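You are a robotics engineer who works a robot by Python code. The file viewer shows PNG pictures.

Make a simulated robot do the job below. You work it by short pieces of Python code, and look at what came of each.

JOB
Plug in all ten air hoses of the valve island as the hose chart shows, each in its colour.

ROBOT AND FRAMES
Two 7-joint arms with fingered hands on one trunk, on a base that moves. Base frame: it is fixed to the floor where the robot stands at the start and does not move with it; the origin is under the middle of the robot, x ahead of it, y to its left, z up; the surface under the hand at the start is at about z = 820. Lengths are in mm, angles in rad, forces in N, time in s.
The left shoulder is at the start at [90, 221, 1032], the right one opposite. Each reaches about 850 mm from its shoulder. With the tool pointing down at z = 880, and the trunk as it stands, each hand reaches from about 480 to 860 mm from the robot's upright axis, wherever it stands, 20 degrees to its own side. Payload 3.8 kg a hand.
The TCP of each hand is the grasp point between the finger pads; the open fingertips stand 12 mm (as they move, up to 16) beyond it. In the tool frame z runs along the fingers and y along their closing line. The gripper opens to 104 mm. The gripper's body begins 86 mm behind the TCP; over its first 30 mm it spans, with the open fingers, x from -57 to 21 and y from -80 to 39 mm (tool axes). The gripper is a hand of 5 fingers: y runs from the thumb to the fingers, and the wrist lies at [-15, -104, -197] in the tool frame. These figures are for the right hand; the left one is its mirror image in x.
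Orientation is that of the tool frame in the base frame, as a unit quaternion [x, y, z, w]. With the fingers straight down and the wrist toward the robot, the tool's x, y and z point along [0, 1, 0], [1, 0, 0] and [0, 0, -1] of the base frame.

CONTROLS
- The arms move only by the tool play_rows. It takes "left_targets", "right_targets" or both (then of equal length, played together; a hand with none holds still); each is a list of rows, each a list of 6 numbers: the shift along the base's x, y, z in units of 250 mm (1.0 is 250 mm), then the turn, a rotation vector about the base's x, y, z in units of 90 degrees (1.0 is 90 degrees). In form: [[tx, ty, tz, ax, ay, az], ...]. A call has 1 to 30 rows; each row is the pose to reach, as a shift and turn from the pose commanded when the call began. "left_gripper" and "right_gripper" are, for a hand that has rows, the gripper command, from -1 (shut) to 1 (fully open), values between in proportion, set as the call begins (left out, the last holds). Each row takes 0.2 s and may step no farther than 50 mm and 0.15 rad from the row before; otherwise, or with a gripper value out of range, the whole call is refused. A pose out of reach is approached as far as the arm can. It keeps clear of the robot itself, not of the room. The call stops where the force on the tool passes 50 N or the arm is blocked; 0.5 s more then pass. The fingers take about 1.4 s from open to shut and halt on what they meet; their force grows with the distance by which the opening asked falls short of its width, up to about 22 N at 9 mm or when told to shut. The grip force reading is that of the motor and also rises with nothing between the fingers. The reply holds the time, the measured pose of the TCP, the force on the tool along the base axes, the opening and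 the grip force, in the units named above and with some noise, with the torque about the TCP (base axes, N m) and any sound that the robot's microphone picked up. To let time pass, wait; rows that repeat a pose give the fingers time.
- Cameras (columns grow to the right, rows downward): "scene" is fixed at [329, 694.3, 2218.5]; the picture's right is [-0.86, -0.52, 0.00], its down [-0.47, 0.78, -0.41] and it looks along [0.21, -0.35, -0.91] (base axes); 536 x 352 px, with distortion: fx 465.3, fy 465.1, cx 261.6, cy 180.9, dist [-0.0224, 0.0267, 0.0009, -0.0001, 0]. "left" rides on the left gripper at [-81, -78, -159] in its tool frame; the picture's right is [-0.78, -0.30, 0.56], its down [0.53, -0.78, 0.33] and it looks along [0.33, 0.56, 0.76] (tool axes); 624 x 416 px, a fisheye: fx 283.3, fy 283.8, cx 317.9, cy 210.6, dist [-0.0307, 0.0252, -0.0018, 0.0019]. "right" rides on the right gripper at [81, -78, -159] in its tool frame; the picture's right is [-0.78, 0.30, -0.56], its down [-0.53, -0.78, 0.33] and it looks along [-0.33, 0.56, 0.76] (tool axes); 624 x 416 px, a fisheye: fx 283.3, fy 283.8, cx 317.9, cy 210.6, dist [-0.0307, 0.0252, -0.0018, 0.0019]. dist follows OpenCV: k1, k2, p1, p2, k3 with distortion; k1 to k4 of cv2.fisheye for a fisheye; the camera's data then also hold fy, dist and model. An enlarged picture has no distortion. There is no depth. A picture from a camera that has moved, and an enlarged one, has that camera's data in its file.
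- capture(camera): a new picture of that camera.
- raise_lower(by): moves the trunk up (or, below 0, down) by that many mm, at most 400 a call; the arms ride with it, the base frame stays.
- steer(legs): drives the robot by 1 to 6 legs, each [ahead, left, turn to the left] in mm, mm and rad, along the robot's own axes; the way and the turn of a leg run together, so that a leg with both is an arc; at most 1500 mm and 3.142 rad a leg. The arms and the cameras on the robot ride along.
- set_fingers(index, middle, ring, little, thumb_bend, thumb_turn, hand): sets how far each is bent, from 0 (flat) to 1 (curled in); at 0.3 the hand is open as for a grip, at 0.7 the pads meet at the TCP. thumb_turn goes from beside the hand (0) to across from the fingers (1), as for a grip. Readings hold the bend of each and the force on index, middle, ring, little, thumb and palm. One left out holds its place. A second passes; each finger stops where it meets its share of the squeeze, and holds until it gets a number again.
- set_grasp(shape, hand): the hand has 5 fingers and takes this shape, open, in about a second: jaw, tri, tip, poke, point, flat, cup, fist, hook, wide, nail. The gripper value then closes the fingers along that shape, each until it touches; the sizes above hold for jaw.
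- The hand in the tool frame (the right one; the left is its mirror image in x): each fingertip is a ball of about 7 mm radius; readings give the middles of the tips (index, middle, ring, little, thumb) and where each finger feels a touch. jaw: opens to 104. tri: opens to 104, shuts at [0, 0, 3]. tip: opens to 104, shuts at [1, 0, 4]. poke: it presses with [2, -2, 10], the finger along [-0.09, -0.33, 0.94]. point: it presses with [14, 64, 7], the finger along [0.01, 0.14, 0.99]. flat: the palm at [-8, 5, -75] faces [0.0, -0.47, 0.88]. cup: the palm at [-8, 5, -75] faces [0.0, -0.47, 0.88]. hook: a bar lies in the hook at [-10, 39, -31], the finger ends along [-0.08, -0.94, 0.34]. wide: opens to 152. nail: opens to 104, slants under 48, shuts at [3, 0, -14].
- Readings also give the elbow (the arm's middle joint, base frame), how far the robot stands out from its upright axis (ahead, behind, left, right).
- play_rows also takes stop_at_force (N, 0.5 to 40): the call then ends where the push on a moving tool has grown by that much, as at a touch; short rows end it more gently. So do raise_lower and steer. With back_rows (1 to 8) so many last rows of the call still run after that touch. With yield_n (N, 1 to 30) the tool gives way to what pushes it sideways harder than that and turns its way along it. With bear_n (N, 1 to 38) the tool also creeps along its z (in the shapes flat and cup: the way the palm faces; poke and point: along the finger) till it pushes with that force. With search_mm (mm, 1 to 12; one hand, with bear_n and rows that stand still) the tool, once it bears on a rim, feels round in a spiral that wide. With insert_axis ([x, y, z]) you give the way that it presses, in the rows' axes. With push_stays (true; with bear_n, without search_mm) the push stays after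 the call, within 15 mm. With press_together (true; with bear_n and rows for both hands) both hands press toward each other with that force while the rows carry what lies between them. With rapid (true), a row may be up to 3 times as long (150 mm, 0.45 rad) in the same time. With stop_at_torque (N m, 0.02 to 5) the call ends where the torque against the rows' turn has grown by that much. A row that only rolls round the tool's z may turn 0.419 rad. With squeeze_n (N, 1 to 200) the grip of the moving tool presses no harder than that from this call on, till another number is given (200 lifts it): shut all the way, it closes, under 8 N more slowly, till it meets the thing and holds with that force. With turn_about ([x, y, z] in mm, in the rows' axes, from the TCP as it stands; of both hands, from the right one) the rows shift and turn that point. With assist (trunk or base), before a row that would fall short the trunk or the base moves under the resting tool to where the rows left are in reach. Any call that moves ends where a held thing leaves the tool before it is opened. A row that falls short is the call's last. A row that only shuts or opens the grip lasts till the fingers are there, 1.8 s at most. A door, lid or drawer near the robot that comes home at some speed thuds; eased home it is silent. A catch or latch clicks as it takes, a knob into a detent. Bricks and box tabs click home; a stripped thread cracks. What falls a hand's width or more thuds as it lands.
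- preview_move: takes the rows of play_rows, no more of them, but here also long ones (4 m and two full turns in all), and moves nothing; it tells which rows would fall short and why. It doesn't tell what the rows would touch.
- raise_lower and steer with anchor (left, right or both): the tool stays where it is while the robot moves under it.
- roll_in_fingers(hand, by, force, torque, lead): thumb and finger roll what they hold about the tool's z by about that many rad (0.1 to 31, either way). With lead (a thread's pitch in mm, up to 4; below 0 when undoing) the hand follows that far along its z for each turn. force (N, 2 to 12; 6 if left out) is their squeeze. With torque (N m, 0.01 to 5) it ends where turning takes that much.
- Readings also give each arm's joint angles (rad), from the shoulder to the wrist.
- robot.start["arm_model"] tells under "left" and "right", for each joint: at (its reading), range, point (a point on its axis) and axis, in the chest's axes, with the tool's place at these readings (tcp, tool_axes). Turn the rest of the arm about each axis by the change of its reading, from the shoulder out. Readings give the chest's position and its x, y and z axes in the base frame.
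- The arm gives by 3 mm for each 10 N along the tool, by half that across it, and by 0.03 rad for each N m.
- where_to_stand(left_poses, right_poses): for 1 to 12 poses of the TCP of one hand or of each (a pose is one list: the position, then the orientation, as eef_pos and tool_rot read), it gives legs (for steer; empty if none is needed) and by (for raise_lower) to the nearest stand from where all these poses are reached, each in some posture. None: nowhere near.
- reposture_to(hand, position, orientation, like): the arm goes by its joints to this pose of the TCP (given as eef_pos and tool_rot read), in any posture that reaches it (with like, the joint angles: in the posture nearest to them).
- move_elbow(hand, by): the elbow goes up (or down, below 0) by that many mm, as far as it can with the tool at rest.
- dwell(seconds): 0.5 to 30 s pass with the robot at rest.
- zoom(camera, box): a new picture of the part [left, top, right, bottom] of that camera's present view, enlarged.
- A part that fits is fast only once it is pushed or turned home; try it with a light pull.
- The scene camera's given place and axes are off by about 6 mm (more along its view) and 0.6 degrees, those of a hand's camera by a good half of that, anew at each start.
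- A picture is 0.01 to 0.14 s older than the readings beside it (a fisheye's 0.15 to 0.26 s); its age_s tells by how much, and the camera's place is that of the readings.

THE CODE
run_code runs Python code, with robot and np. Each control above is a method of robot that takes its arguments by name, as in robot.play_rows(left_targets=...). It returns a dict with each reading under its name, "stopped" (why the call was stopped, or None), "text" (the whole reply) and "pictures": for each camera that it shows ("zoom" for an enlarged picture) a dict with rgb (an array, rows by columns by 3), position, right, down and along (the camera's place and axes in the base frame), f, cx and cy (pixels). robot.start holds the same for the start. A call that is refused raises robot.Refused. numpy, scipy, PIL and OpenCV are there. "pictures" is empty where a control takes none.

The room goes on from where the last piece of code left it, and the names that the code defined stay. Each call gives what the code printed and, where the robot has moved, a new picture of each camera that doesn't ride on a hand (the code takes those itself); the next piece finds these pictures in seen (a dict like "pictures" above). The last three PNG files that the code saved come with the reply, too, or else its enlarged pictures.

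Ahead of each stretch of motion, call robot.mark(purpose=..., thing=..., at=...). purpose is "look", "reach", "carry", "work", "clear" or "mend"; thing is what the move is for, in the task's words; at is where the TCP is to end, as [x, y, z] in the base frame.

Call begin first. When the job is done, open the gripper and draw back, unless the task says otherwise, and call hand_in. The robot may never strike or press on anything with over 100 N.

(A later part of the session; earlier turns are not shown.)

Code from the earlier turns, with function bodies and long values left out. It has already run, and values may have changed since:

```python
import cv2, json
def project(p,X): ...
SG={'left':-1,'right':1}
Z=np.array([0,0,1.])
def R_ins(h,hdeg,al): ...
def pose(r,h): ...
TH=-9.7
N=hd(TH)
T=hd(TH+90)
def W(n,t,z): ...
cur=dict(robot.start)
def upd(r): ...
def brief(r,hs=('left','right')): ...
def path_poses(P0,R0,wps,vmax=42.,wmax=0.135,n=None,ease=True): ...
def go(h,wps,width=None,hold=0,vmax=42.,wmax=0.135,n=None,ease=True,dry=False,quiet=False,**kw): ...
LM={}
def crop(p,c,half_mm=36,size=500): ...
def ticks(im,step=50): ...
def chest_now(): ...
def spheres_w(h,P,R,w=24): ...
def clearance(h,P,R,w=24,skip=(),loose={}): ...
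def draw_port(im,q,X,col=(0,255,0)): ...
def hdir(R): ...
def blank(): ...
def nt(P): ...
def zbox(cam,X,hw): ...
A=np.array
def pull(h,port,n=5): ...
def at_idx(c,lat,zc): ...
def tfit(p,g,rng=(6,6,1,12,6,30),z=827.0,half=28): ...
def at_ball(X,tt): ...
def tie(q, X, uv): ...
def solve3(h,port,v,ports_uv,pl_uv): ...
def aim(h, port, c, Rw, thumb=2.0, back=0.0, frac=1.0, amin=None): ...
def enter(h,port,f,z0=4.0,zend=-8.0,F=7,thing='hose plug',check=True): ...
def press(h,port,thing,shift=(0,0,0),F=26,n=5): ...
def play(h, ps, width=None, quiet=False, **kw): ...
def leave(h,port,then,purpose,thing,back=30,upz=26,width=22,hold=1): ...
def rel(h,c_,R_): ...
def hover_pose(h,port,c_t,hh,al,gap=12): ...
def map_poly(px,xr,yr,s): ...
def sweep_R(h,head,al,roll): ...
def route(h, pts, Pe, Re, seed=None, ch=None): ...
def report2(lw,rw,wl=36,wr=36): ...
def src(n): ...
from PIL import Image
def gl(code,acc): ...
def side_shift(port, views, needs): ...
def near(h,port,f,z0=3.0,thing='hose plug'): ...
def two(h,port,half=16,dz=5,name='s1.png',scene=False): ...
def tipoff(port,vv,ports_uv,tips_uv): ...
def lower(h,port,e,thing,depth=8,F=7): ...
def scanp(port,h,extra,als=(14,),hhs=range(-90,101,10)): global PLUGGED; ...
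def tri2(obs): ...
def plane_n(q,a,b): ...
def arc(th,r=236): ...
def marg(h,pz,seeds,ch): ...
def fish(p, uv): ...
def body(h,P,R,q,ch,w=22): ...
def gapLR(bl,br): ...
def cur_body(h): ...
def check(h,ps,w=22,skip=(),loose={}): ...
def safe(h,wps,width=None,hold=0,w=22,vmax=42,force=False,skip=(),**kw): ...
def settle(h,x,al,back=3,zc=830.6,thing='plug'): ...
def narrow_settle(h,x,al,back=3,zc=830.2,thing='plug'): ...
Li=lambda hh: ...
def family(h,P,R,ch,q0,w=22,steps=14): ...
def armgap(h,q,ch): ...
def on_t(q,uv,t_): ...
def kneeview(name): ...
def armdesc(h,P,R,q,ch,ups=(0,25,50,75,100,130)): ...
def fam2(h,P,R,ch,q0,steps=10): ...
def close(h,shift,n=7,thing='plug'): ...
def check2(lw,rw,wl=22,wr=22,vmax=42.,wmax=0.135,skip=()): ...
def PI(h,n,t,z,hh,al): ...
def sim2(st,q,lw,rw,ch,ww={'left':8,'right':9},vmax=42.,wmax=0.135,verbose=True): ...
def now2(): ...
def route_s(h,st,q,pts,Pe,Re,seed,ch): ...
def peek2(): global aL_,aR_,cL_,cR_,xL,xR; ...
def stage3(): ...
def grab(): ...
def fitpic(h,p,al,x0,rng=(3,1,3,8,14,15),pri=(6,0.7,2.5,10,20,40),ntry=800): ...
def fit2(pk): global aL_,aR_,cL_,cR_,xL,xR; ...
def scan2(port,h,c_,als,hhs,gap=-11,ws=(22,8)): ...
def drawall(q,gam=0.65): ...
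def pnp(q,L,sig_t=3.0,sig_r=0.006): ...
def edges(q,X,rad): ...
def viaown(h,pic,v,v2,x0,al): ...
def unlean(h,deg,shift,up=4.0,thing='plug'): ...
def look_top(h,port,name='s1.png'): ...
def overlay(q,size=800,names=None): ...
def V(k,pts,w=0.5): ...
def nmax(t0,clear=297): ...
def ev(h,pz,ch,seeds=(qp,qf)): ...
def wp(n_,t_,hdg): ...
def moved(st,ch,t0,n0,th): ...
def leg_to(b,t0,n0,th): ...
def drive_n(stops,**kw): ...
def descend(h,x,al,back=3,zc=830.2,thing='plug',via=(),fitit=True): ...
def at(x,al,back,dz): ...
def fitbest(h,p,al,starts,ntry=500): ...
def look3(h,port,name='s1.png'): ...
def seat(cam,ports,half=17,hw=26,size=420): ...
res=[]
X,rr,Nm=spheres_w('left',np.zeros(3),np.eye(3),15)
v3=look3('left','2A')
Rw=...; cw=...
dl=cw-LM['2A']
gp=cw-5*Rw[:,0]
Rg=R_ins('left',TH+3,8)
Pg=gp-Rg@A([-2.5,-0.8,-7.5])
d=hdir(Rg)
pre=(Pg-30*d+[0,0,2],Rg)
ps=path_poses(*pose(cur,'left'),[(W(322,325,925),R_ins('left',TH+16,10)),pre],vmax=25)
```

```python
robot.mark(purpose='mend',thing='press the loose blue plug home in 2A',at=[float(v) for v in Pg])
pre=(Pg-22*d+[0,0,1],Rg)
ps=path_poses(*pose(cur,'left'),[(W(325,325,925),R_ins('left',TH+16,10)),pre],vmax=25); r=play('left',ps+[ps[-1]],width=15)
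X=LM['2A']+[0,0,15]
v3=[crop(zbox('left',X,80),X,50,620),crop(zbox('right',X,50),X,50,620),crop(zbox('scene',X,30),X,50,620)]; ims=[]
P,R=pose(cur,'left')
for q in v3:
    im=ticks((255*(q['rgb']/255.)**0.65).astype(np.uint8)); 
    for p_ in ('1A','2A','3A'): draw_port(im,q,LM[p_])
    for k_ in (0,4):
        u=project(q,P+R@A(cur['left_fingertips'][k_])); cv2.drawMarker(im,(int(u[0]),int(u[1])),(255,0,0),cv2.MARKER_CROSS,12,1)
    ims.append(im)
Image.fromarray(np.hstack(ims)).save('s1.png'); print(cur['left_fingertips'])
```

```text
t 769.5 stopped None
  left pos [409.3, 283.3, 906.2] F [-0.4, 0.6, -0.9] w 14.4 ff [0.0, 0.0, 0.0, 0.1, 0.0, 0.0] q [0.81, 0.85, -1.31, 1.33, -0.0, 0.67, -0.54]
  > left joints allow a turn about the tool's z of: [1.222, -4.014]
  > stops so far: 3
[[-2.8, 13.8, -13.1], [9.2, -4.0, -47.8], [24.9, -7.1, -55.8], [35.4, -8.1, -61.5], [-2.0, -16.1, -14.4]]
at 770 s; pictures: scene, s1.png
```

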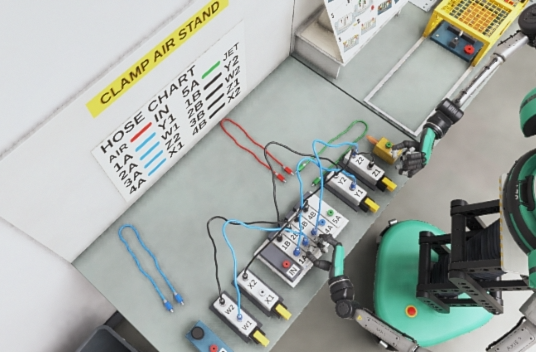

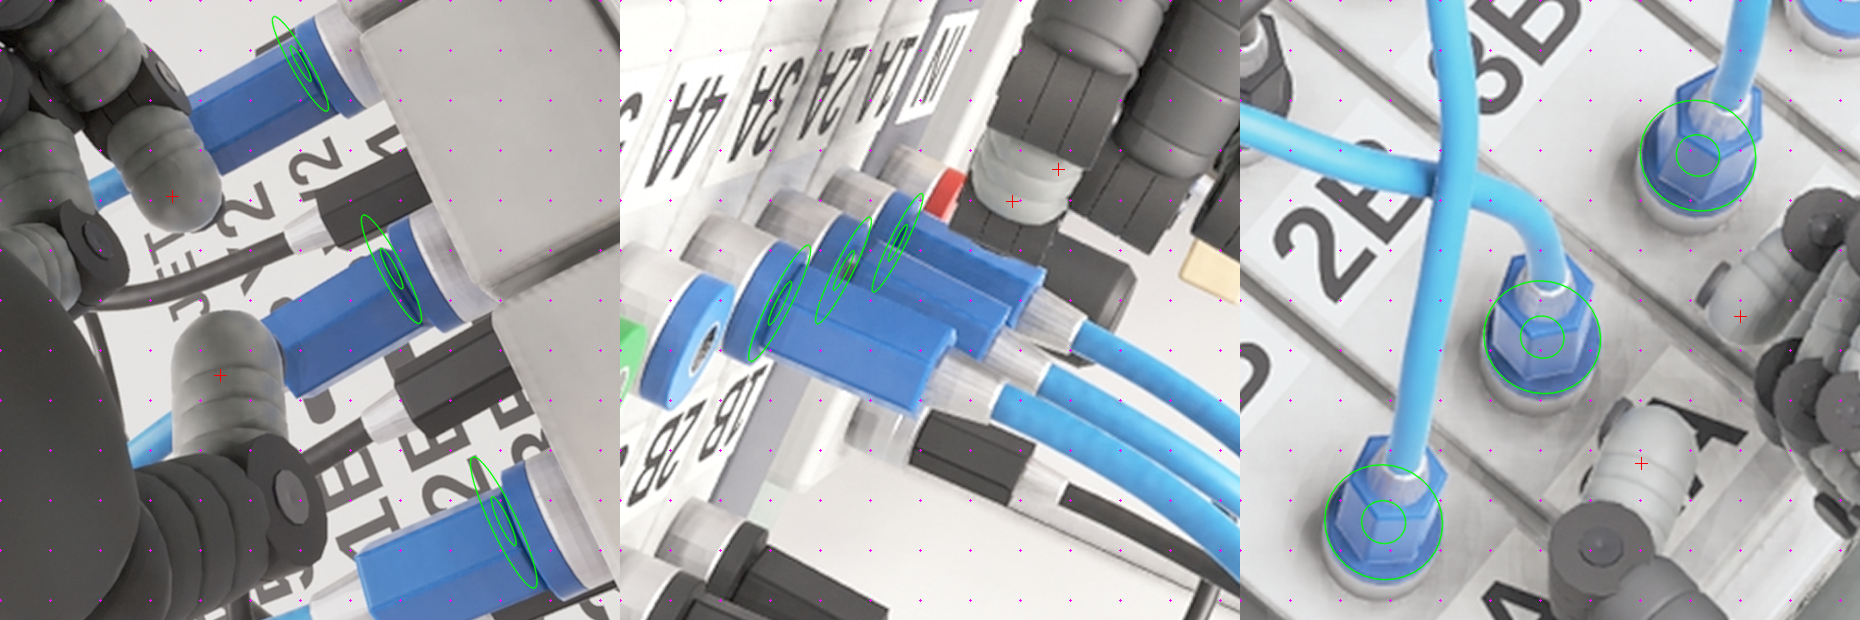

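```python
q2=pnp(v3[0],[(LM['2A'],(412,277),2),(LM['3A'],(320,70),2),(LM['1A'],(534,532),2.5)],sig_t=4,sig_r=0.004)
eh=q2['position']-v3[0]['position']; P,R=pose(cur,'left'); print('true - read',eh.round(1)); print('plug grip point in tool now',(R.T@(gp-P-eh)).round(1))
Pt=Pg-eh; print((Pt-P).round(1))
ps=[(P+(Pt-P)*s+(1-s)*0*Z,Rg) for s in (0.25,0.55,0.8,1.0,1.0)]
lat=(Pt-P)-d*((Pt-P)@d); ps=[(P+lat+d*((Pt-P)@d)*s,Rg) for s in (0.2,0.5,0.78,1.0,1.0)]
r=play('left',ps,stop_at_force=5)
v3=look3('left','2A')
```

```text
pnp shift n,t,z [-2, -28, 28] /10 rot [ 0.13 -0.05 -0.01] res [ 1.1 -0.1 -0.1 -0.2 -1.3  0.3]
true - read [-0.7 -2.7  2.8]
plug grip point in tool now [-4.3 -5.3 14.7]
[22.1  2.  -4.9]
t 771.0 stopped None
  left pos [428.7, 287.0, 901.7] F [-4.5, 1.2, 0.9] w 14.6 ff [0.1, 0.1, 0.0, 0.1, 3.2, 0.0] q [0.84, 0.77, -1.31, 1.2, -0.02, 0.72, -0.51]
  > left_touch: [-, -, -, -, [0.6, -37.3, -12.6]]
  > left joints allow a turn about the tool's z of: [1.222, -4.014]
  > stops so far: 3
at 772 s; pictures: scene, s1.png
```

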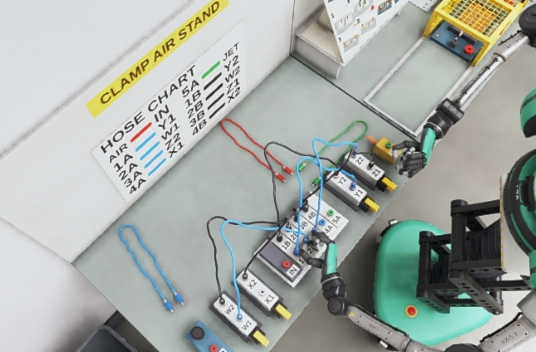

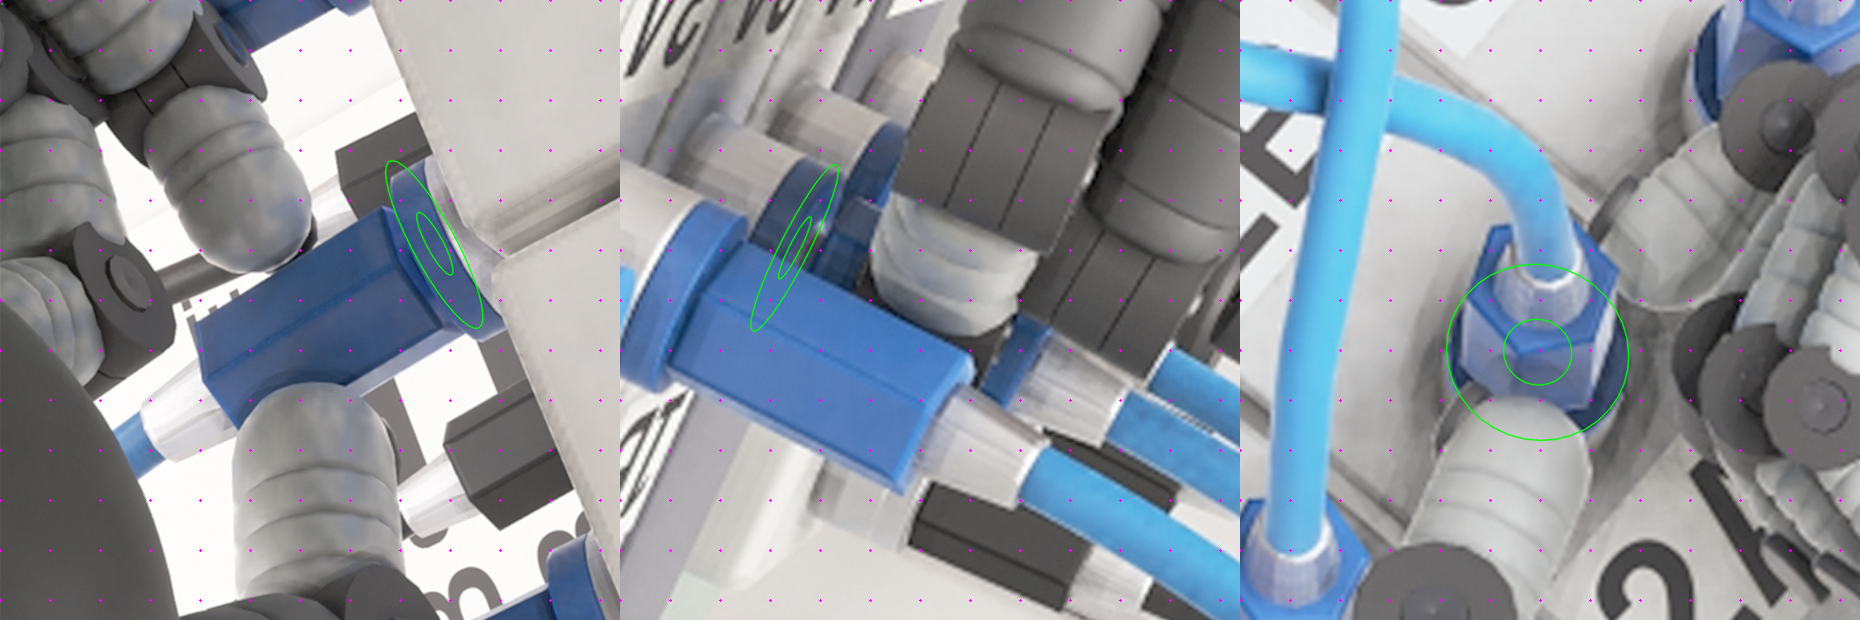

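```python
close('left',[0.3,-1.0,1.0],n=5); print(cur['left_touch'],cur['left_fingertips'][0],cur['left_fingertips'][4])
v3=look3('left','2A')
```

```text
close: t 773.3 w 9.7 motor 13.4 [11.7, 0.0, 0.1, 0.0, 9.9, 0.1] F [-4.5, 0.5, 1.9] [430.7, 283.4, 901.4] None
[[-1.9, 5.9, -9.0], None, None, None, [0.4, -8.4, -7.2]] [-4.7, 11.2, -13.8] [-3.0, -14.1, -15.4]
at 773 s; pictures: scene, s1.png
```

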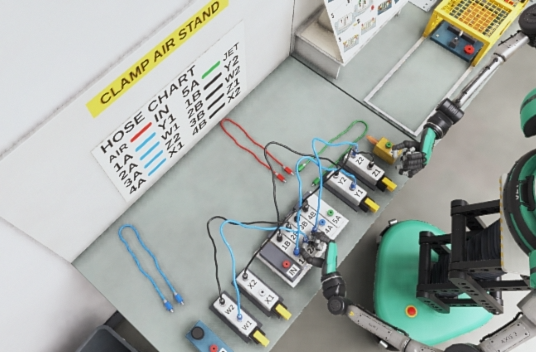

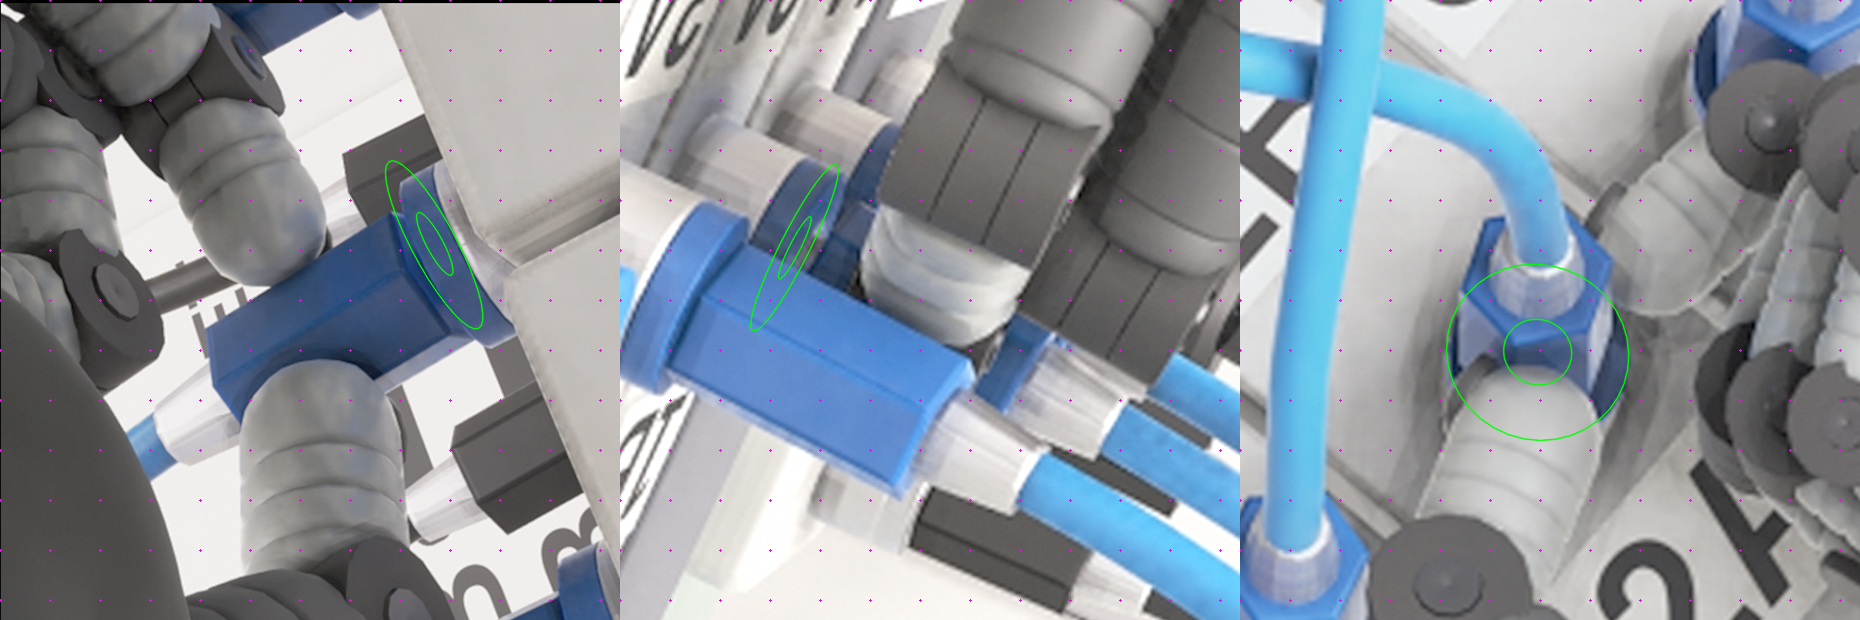

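```python
ok=press('left','2A','the loose blue plug',shift=(-2.0,0.2,0),F=24,n=6); print(ok)
v3=look3('left','2A')
```

```text
t 774.8 stopped None
  left pos [426.8, 284.4, 890.3] F [-4.5, 1.3, 17.1] w 8.1 ff [30.1, 0.1, 0.1, 0.0, 19.2, 0.0] q [0.82, 0.73, -1.3, 1.14, -0.02, 0.76, -0.54]
  > left_mean force: [-4.75, 0.32, 12.59]
  > left_touch: [[-1.2, 6.1, -8.0], -, -, -, [4.5, -8.0, -8.3]]
  > right_mean force: [0.23, 0.18, 0.09]
  > left joints allow a turn about the tool's z of: [1.222, -4.014]
  > stops so far: 3
False
at 775 s; pictures: scene, s1.png
```

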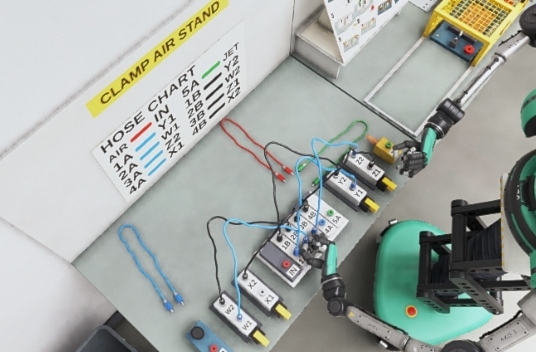

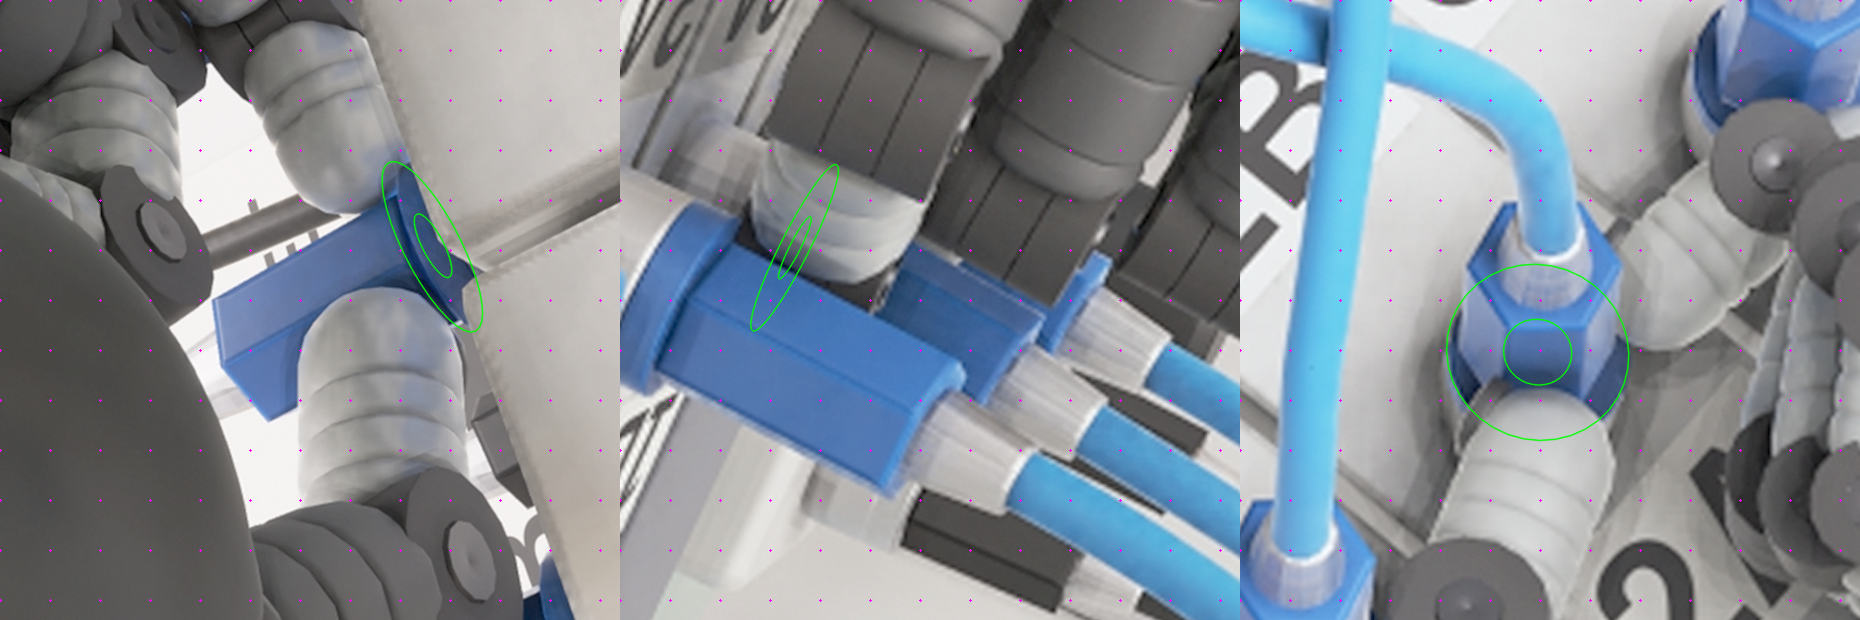

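```python
for w_ in (10,3):
    for hh in (0,3,6):
        Pi,Ri=hover_pose('left','2A',A([-21.5,-0.8,-11.5]),hh,8,gap=-11); print(w_,hh,nt(Pi),clearance('left',Pi,Ri,w_,skip=('2A',))[:2])
P,R=pose(cur,'left')
ps=[(P+[0,0,z],R) for z in (5,11,20,29,35,35)]
r=play('left',ps,width=13)
v3=look3('left','2A')
```

```text
10 0 [382, 350, 915] [(-0.2, 'P1A', 'thumb'), (2.8, 'P3A', 'idx')]
10 3 [382, 351, 915] [(0.7, 'P1A', 'thumb'), (1.5, 'P3A', 'idx')]
10 6 [382, 351, 915] [(0.4, 'P3A', 'idx'), (1.7, 'P1A', 'thumb')]
3 0 [382, 350, 915] [(3.0, 'P1A', 'thumb'), (5.3, 'P3A', 'idx')]
3 3 [382, 351, 915] [(3.8, 'P1A', 'thumb'), (4.0, 'P3A', 'idx')]
3 6 [382, 351, 915] [(2.1, 'P3A', 'idx'), (4.7, 'P1A', 'thumb')]
t 776.5 stopped None
  left pos [430.0, 285.2, 916.6] F [0.6, 0.0, 0.0] w 13.6 ff [0.1, 0.1, 0.0, 0.0, 0.0, 0.0] q [0.85, 0.8, -1.31, 1.26, -0.03, 0.69, -0.48]
  > left joints allow a turn about the tool's z of: [1.222, -4.014]
  > stops so far: 3
at 777 s; pictures: scene, s1.png
```

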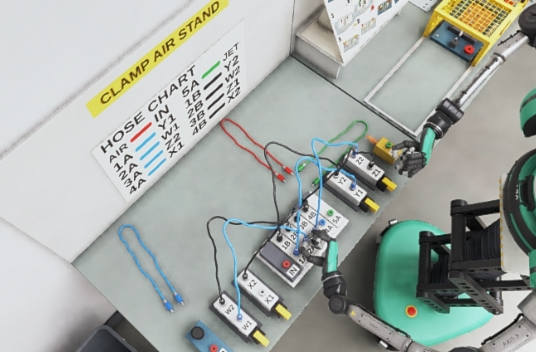

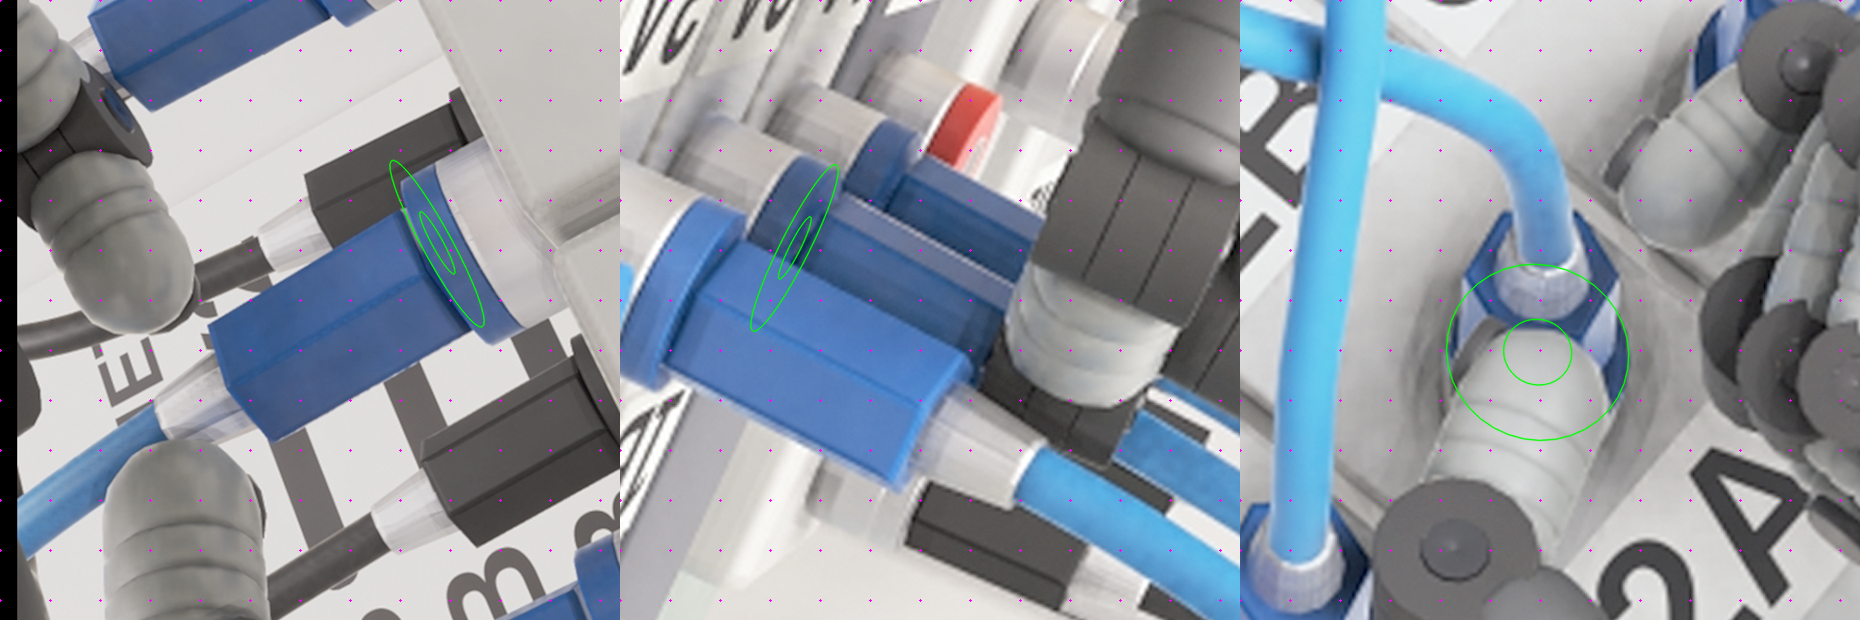

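```python
P,R=pose(cur,'left'); d=hdir(R); t_=P+6.2*d-[0,0,1.0]
r=play('left',[(P+2*d,R),(P+4.5*d-[0,0,0.5],R),(t_,R)],width=9,stop_at_force=6)
close('left',[0,0,0],n=4); print(cur['left_touch'],cur['left_fingertips'][0],cur['left_fingertips'][4])
v3=look3('left','2A')
```

```text
t 777.7 stopped None
  left pos [435.4, 284.6, 915.6] F [-1.2, 0.1, -0.6] w 8.3 ff [0.8, 0.0, 0.0, 0.1, 0.9, 0.0] q [0.86, 0.78, -1.31, 1.23, -0.04, 0.7, -0.48]
  > left_touch: [[-1.2, 36.9, -23.2], -, -, -, [-1.3, -39.0, -13.9]]
  > left joints allow a turn about the tool's z of: [1.222, -4.014]
  > stops so far: 3
close: t 779.4 w 2.3 motor 16.4 [11.8, 0.1, 0.1, 0.0, 10.3, 0.1] F [-0.1, -1.2, 2.3] [435.2, 284.5, 916.0] None
[[-4.1, 5.2, -12.8], None, None, None, [-2.9, -4.0, -14.3]] [-3.5, 8.0, -13.5] [-2.2, -8.0, -15.0]
at 779 s; pictures: scene, s1.png
```

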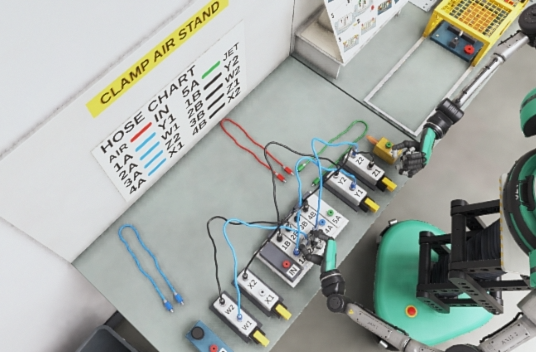

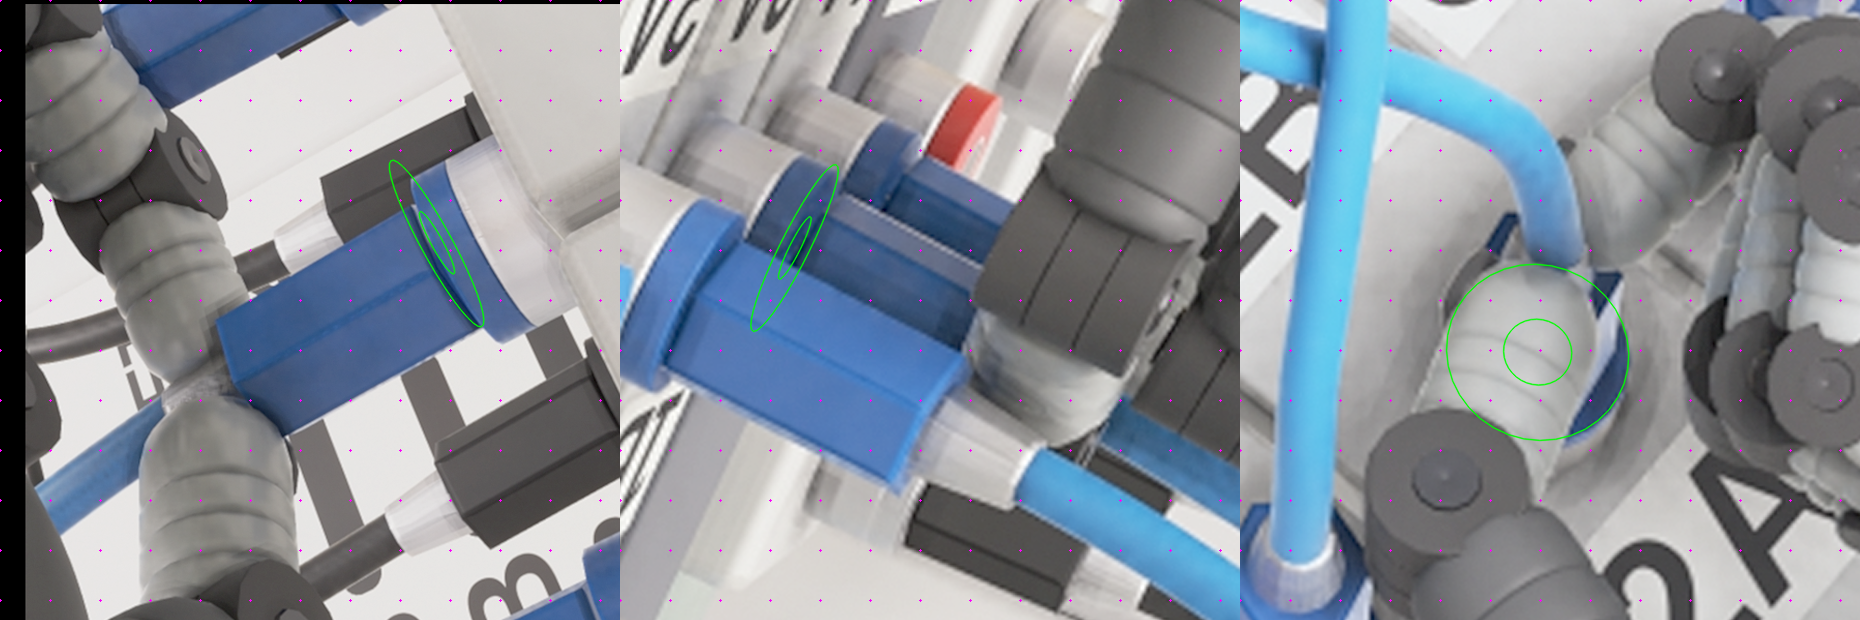

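```python
P,R=pose(cur,'left')
ok=press('left','2A','the loose blue plug',shift=(0,0.5,0),F=26,n=6); print(ok)
va_=crop(zbox('left',LM['2A']+[0,0,8],36),LM['2A']+[0,0,8],22,560)
if not ok: pull('left','2A',n=6)
vb_=crop(zbox('left',LM['2A']+[0,0,8],36),LM['2A']+[0,0,8],22,560); vc_=crop(zbox('right',LM['2A']+[0,0,8],26),LM['2A']+[0,0,8],22,560)
Image.fromarray(np.hstack([ticks((255*(q['rgb']/255.)**0.6).astype(np.uint8)) for q in (va_,vb_,vc_)])).save('s1.png')
```

```text
t 780.8 stopped None
  left pos [435.7, 284.0, 915.0] F [-2.2, -1.4, 27.0] w 2.0 ff [33.1, 0.1, 0.0, 0.1, 14.9, 0.0] q [0.86, 0.76, -1.3, 1.2, -0.04, 0.72, -0.48]
  > left_mean force: [-1.87, -1.02, 20.96]
  > left_touch: [[-5.6, 4.0, -10.8], -, -, -, [-1.8, -4.3, -14.0]]
  > right_mean force: [-0.06, -0.05, -0.13]
  > left joints allow a turn about the tool's z of: [1.222, -4.014]
  > stops so far: 3
False
t 782.3 stopped None
  left pos [435.8, 285.9, 919.6] F [-1.3, -1.2, -9.9] w 1.6 ff [19.0, 0.0, 0.0, 0.1, 14.8, 0.0] q [0.86, 0.79, -1.3, 1.25, -0.04, 0.69, -0.47]
  > left_mean force: [-1.06, -1.13, 1.65]
  > left_touch: [[-5.3, 3.0, -11.7], -, -, -, [-4.8, -4.0, -12.9]]
  > right_mean force: [0.03, -0.08, 0.08]
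  > left joints allow a turn about the tool's z of: [1.222, -4.014]
  > stops so far: 3
at 782 s; pictures: scene, s1.png
```

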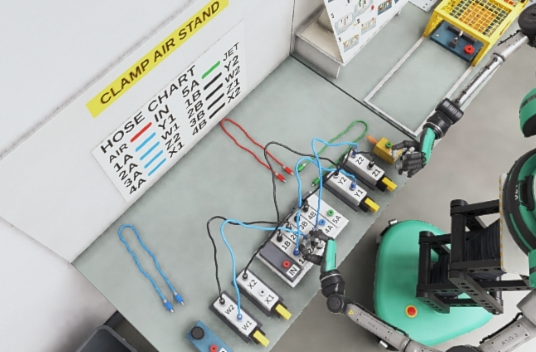

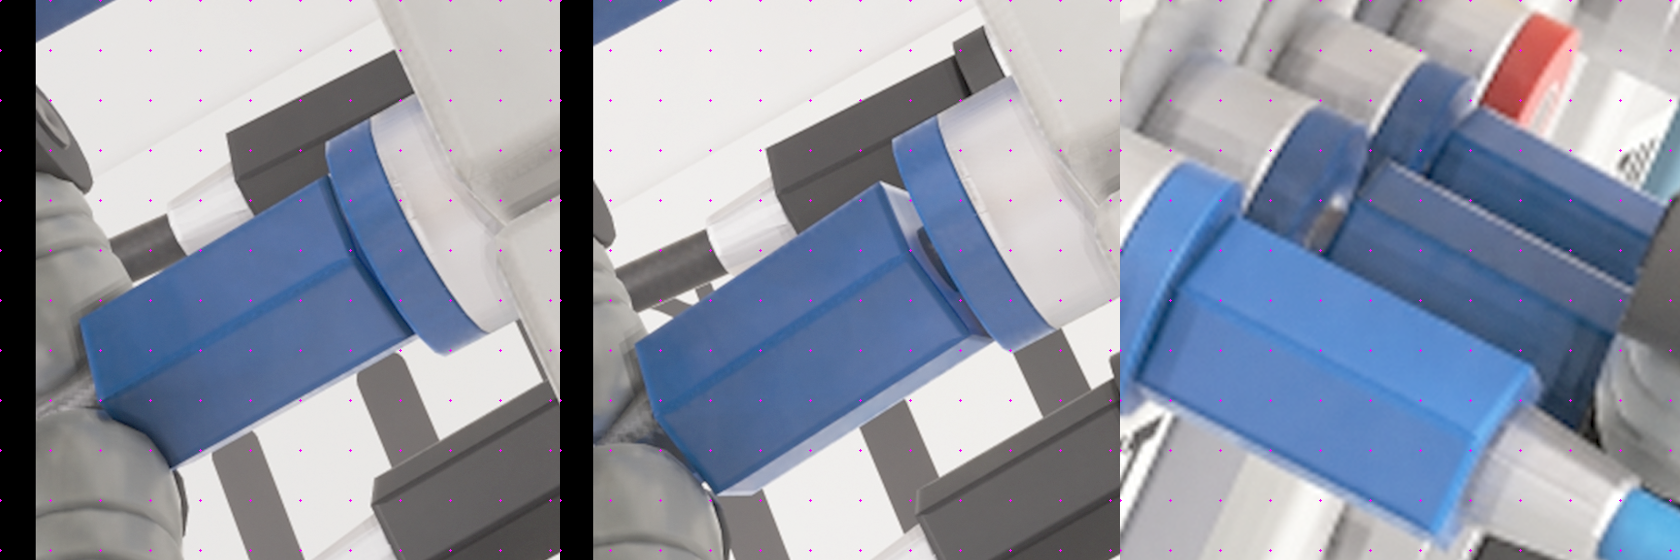

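```python
r=upd(robot.play_rows(left_targets=[[0,0,0,0,0,0]]*7,bear_n=13,insert_axis=[0,0,1])); brief(r,['left'])
vb2_=crop(zbox('left',LM['2A']+[0,0,8],36),LM['2A']+[0,0,8],22,560); vc2_=crop(zbox('right',LM['2A']+[0,0,8],26),LM['2A']+[0,0,8],22,560)
Image.fromarray(np.hstack([ticks((255*(q['rgb']/255.)**0.6).astype(np.uint8)) for q in (vb_,vb2_,vc2_)])).save('s1.png')
```

```text
t 783.9 stopped None
  left pos [436.5, 285.1, 922.2] F [-1.7, -0.7, -11.4] w 1.2 ff [19.6, 0.0, 0.0, 0.0, 15.2, 0.1] q [0.86, 0.79, -1.3, 1.25, -0.04, 0.69, -0.46]
  > left_mean force: [-1.74, -0.87, -11.54]
  > left_touch: [[-5.7, 3.0, -10.9], -, -, -, [-5.4, -3.7, -13.1]]
  > right_mean force: [0.04, 0.16, -0.13]
  > left joints allow a turn about the tool's z of: [1.222, -4.014]
  > stops so far: 3
at 784 s; pictures: scene, s1.png
```

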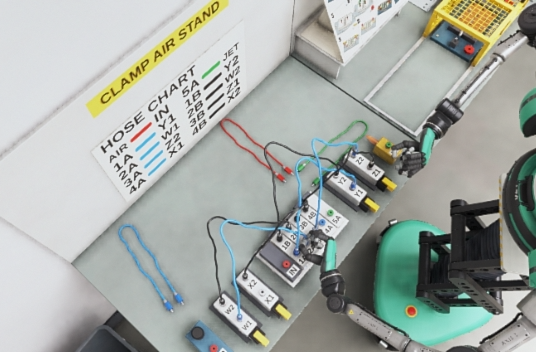

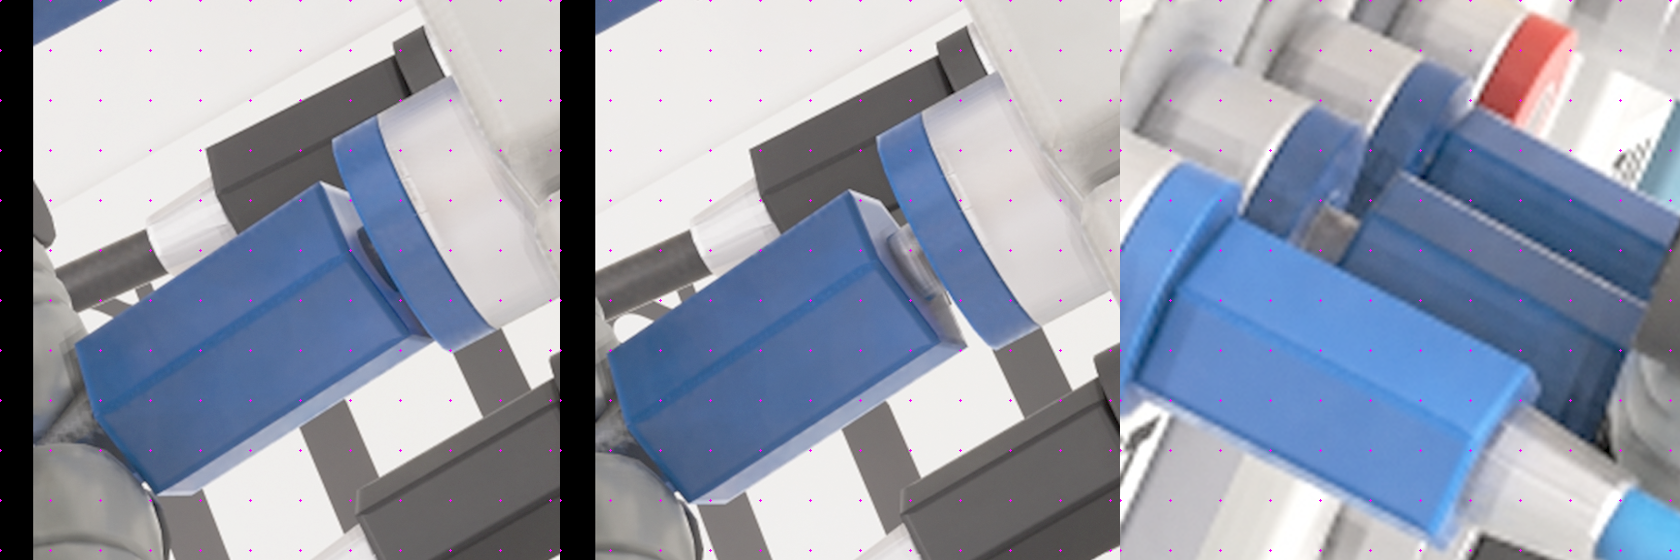

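```python
P,R=pose(cur,'left'); robot.mark(purpose='mend',thing='press the loose blue plug home in 2A',at=[float(v) for v in P+[0,0,-8]])
r=go('left',[(P+A([-1.0,-0.8,0]),R)],n=1,hold=8,bear_n=28,insert_axis=[0,0,-1])
va_=crop(zbox('left',LM['2A']+[0,0,8],36),LM['2A']+[0,0,8],22,560); vc2_=crop(zbox('right',LM['2A']+[0,0,8],26),LM['2A']+[0,0,8],22,560)
Image.fromarray(np.hstack([ticks((255*(q['rgb']/255.)**0.6).astype(np.uint8)) for q in (va_,vc2_)])).save('s1.png'); print(r['text'][-600:])
```

```text
t 785.9 stopped None
  left pos [437.7, 281.6, 914.2] F [-1.1, -0.8, 28.4] w 0.3 ff [36.8, 0.1, 0.0, 0.0, 18.8, 0.0] q [0.84, 0.75, -1.29, 1.19, -0.04, 0.73, -0.49]
  > left_mean force: [-1.54, -0.26, 18.22]
  > left_touch: [[-4.8, 2.8, -10.1], -, -, -, [-1.5, -4.3, -12.8]]
  > right_mean force: [0.01, 0.07, 0.15]
  > left joints allow a turn about the tool's z of: [1.222, -4.014]
  > stops so far: 3
0.0, 0.0, 0.0, 0.0, 0.0]
right_fingertips: [[1.2, 18.4, -14.7], [-9.3, -3.9, -47.3], [-25.2, -7.7, -55.3], [-36.5, -7.4, -62.9], [1.6, -18.8, -14.7]]
right_joint angles: [0.077, 1.511, -0.757, 2.363, 0.702, 0.232, -1.162]
right_elbow: [137.3, -492.4, 1217.0]
left joints allow a turn about the tool's z of: [1.222, -4.014]
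trunk travel left (down, up): [-329.0, 127.0]
robot x, y, heading: [-79.0, -24.8, 0.352]
stands out: [600.0, 383.0, 469.0, 581.0]
chest position: [-99.5, -34.8, 1257.9]
chest axes: [[0.9384, 0.3431, -0.0408], [-0.3434, 0.9392, 0.0006], [0.0385, 0.0135, 0.9992]]
stops so far: 3
at 786 s; pictures: scene, s1.png
```

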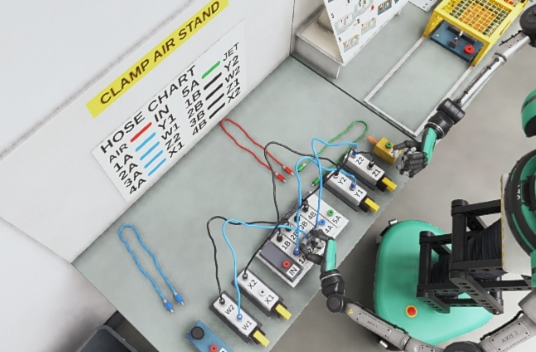

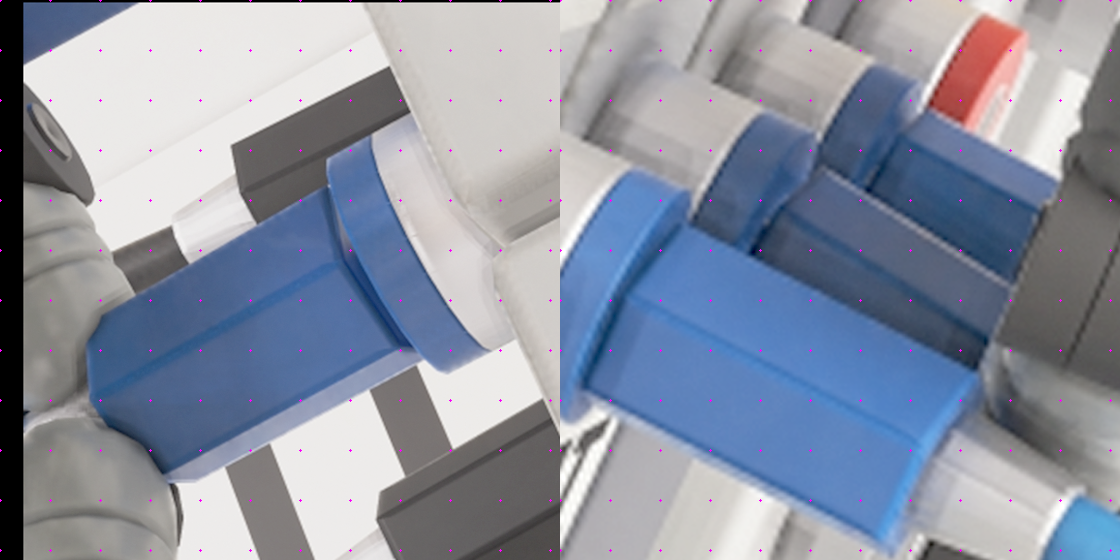

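```python
P,R=pose(cur,'left')
r=play('left',[(P+[0,0,8],R),(P+[0.3,0.5,16],R),(P+[0.3,0.8,18],R),(P+[0.3,0.8,18],R)],width=9)
v3=look3('left','2A')
```

```text
t 787.3 stopped None
  left pos [435.1, 284.3, 913.8] F [-0.9, 0.3, 0.8] w 10.6 ff [0.5, 0.0, 0.1, 0.0, 0.4, 0.0] q [0.85, 0.78, -1.29, 1.23, -0.05, 0.7, -0.47]
  > left_touch: [[-7.0, 7.6, -12.9], -, -, -, -]
  > left joints allow a turn about the tool's z of: [1.222, -4.014]
  > stops so far: 3
at 787 s; pictures: scene, s1.png
```

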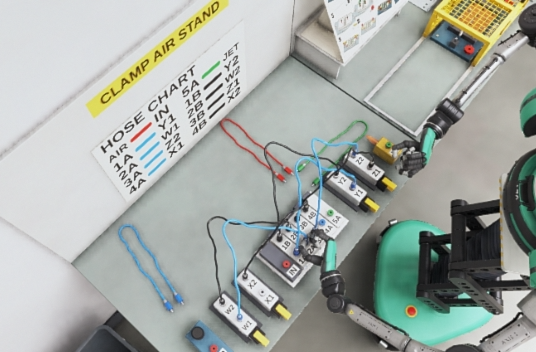

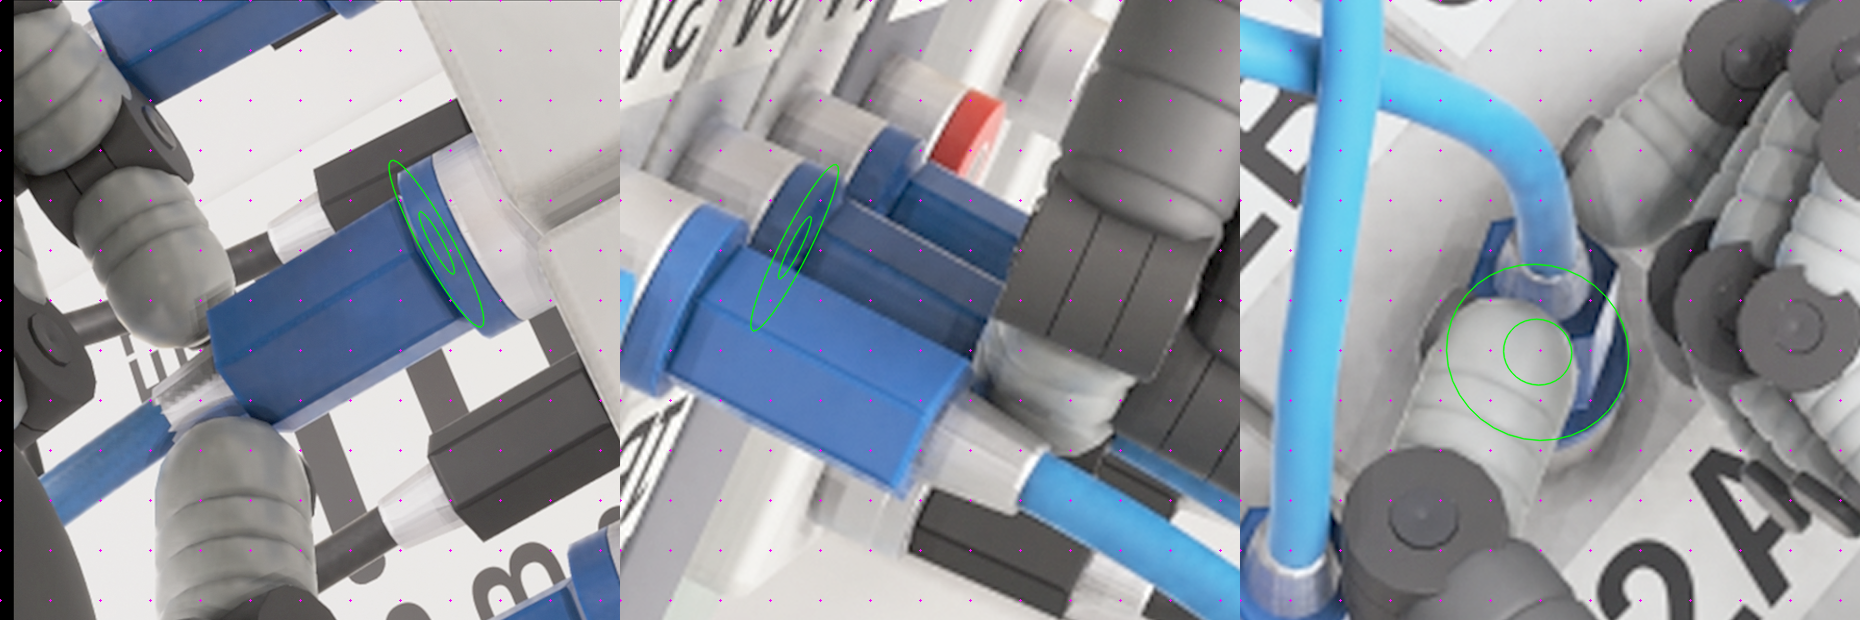

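```python
P,R=pose(cur,'left'); d=hdir(R)
close('left',list(2.3*d+[0,0,0.8]),n=5); print(cur['left_touch'])
P,R=pose(cur,'left'); robot.mark(purpose='mend',thing='lift the loose blue plug clear of 2A',at=[float(v) for v in P+[0,0,11]])
r=play('left',[(P+[0,0,z],R) for z in (3,6,8.5,10.5,11.5,11.5,11.5)])
v3=look3('left','2A')
```

```text
close: t 789.0 w 4.3 motor 4.6 [7.0, 0.0, 0.0, 0.0, 5.8, 0.0] F [-1.4, 0.3, 2.1] [437.2, 284.7, 915.8] None
[[-4.6, 6.6, -12.8], None, None, None, [-3.6, -2.8, -13.3]]
t 791.0 stopped None
  left pos [436.8, 284.4, 925.3] F [-2.4, 0.8, -7.7] w 3.5 ff [0.7, 0.1, 0.0, 0.0, 1.0, 0.0] q [0.86, 0.79, -1.29, 1.26, -0.06, 0.68, -0.45]
  > left_mean force: [-2.07, 0.42, -7.36]
  > left_touch: [[-8.1, 4.7, -13.0], -, -, -, [-8.4, -3.2, -12.7]]
  > right_mean force: [-0.09, 0.0, -0.34]
  > left joints allow a turn about the tool's z of: [1.222, -4.014]
  > stops so far: 3
at 791 s; pictures: scene, s1.png
```

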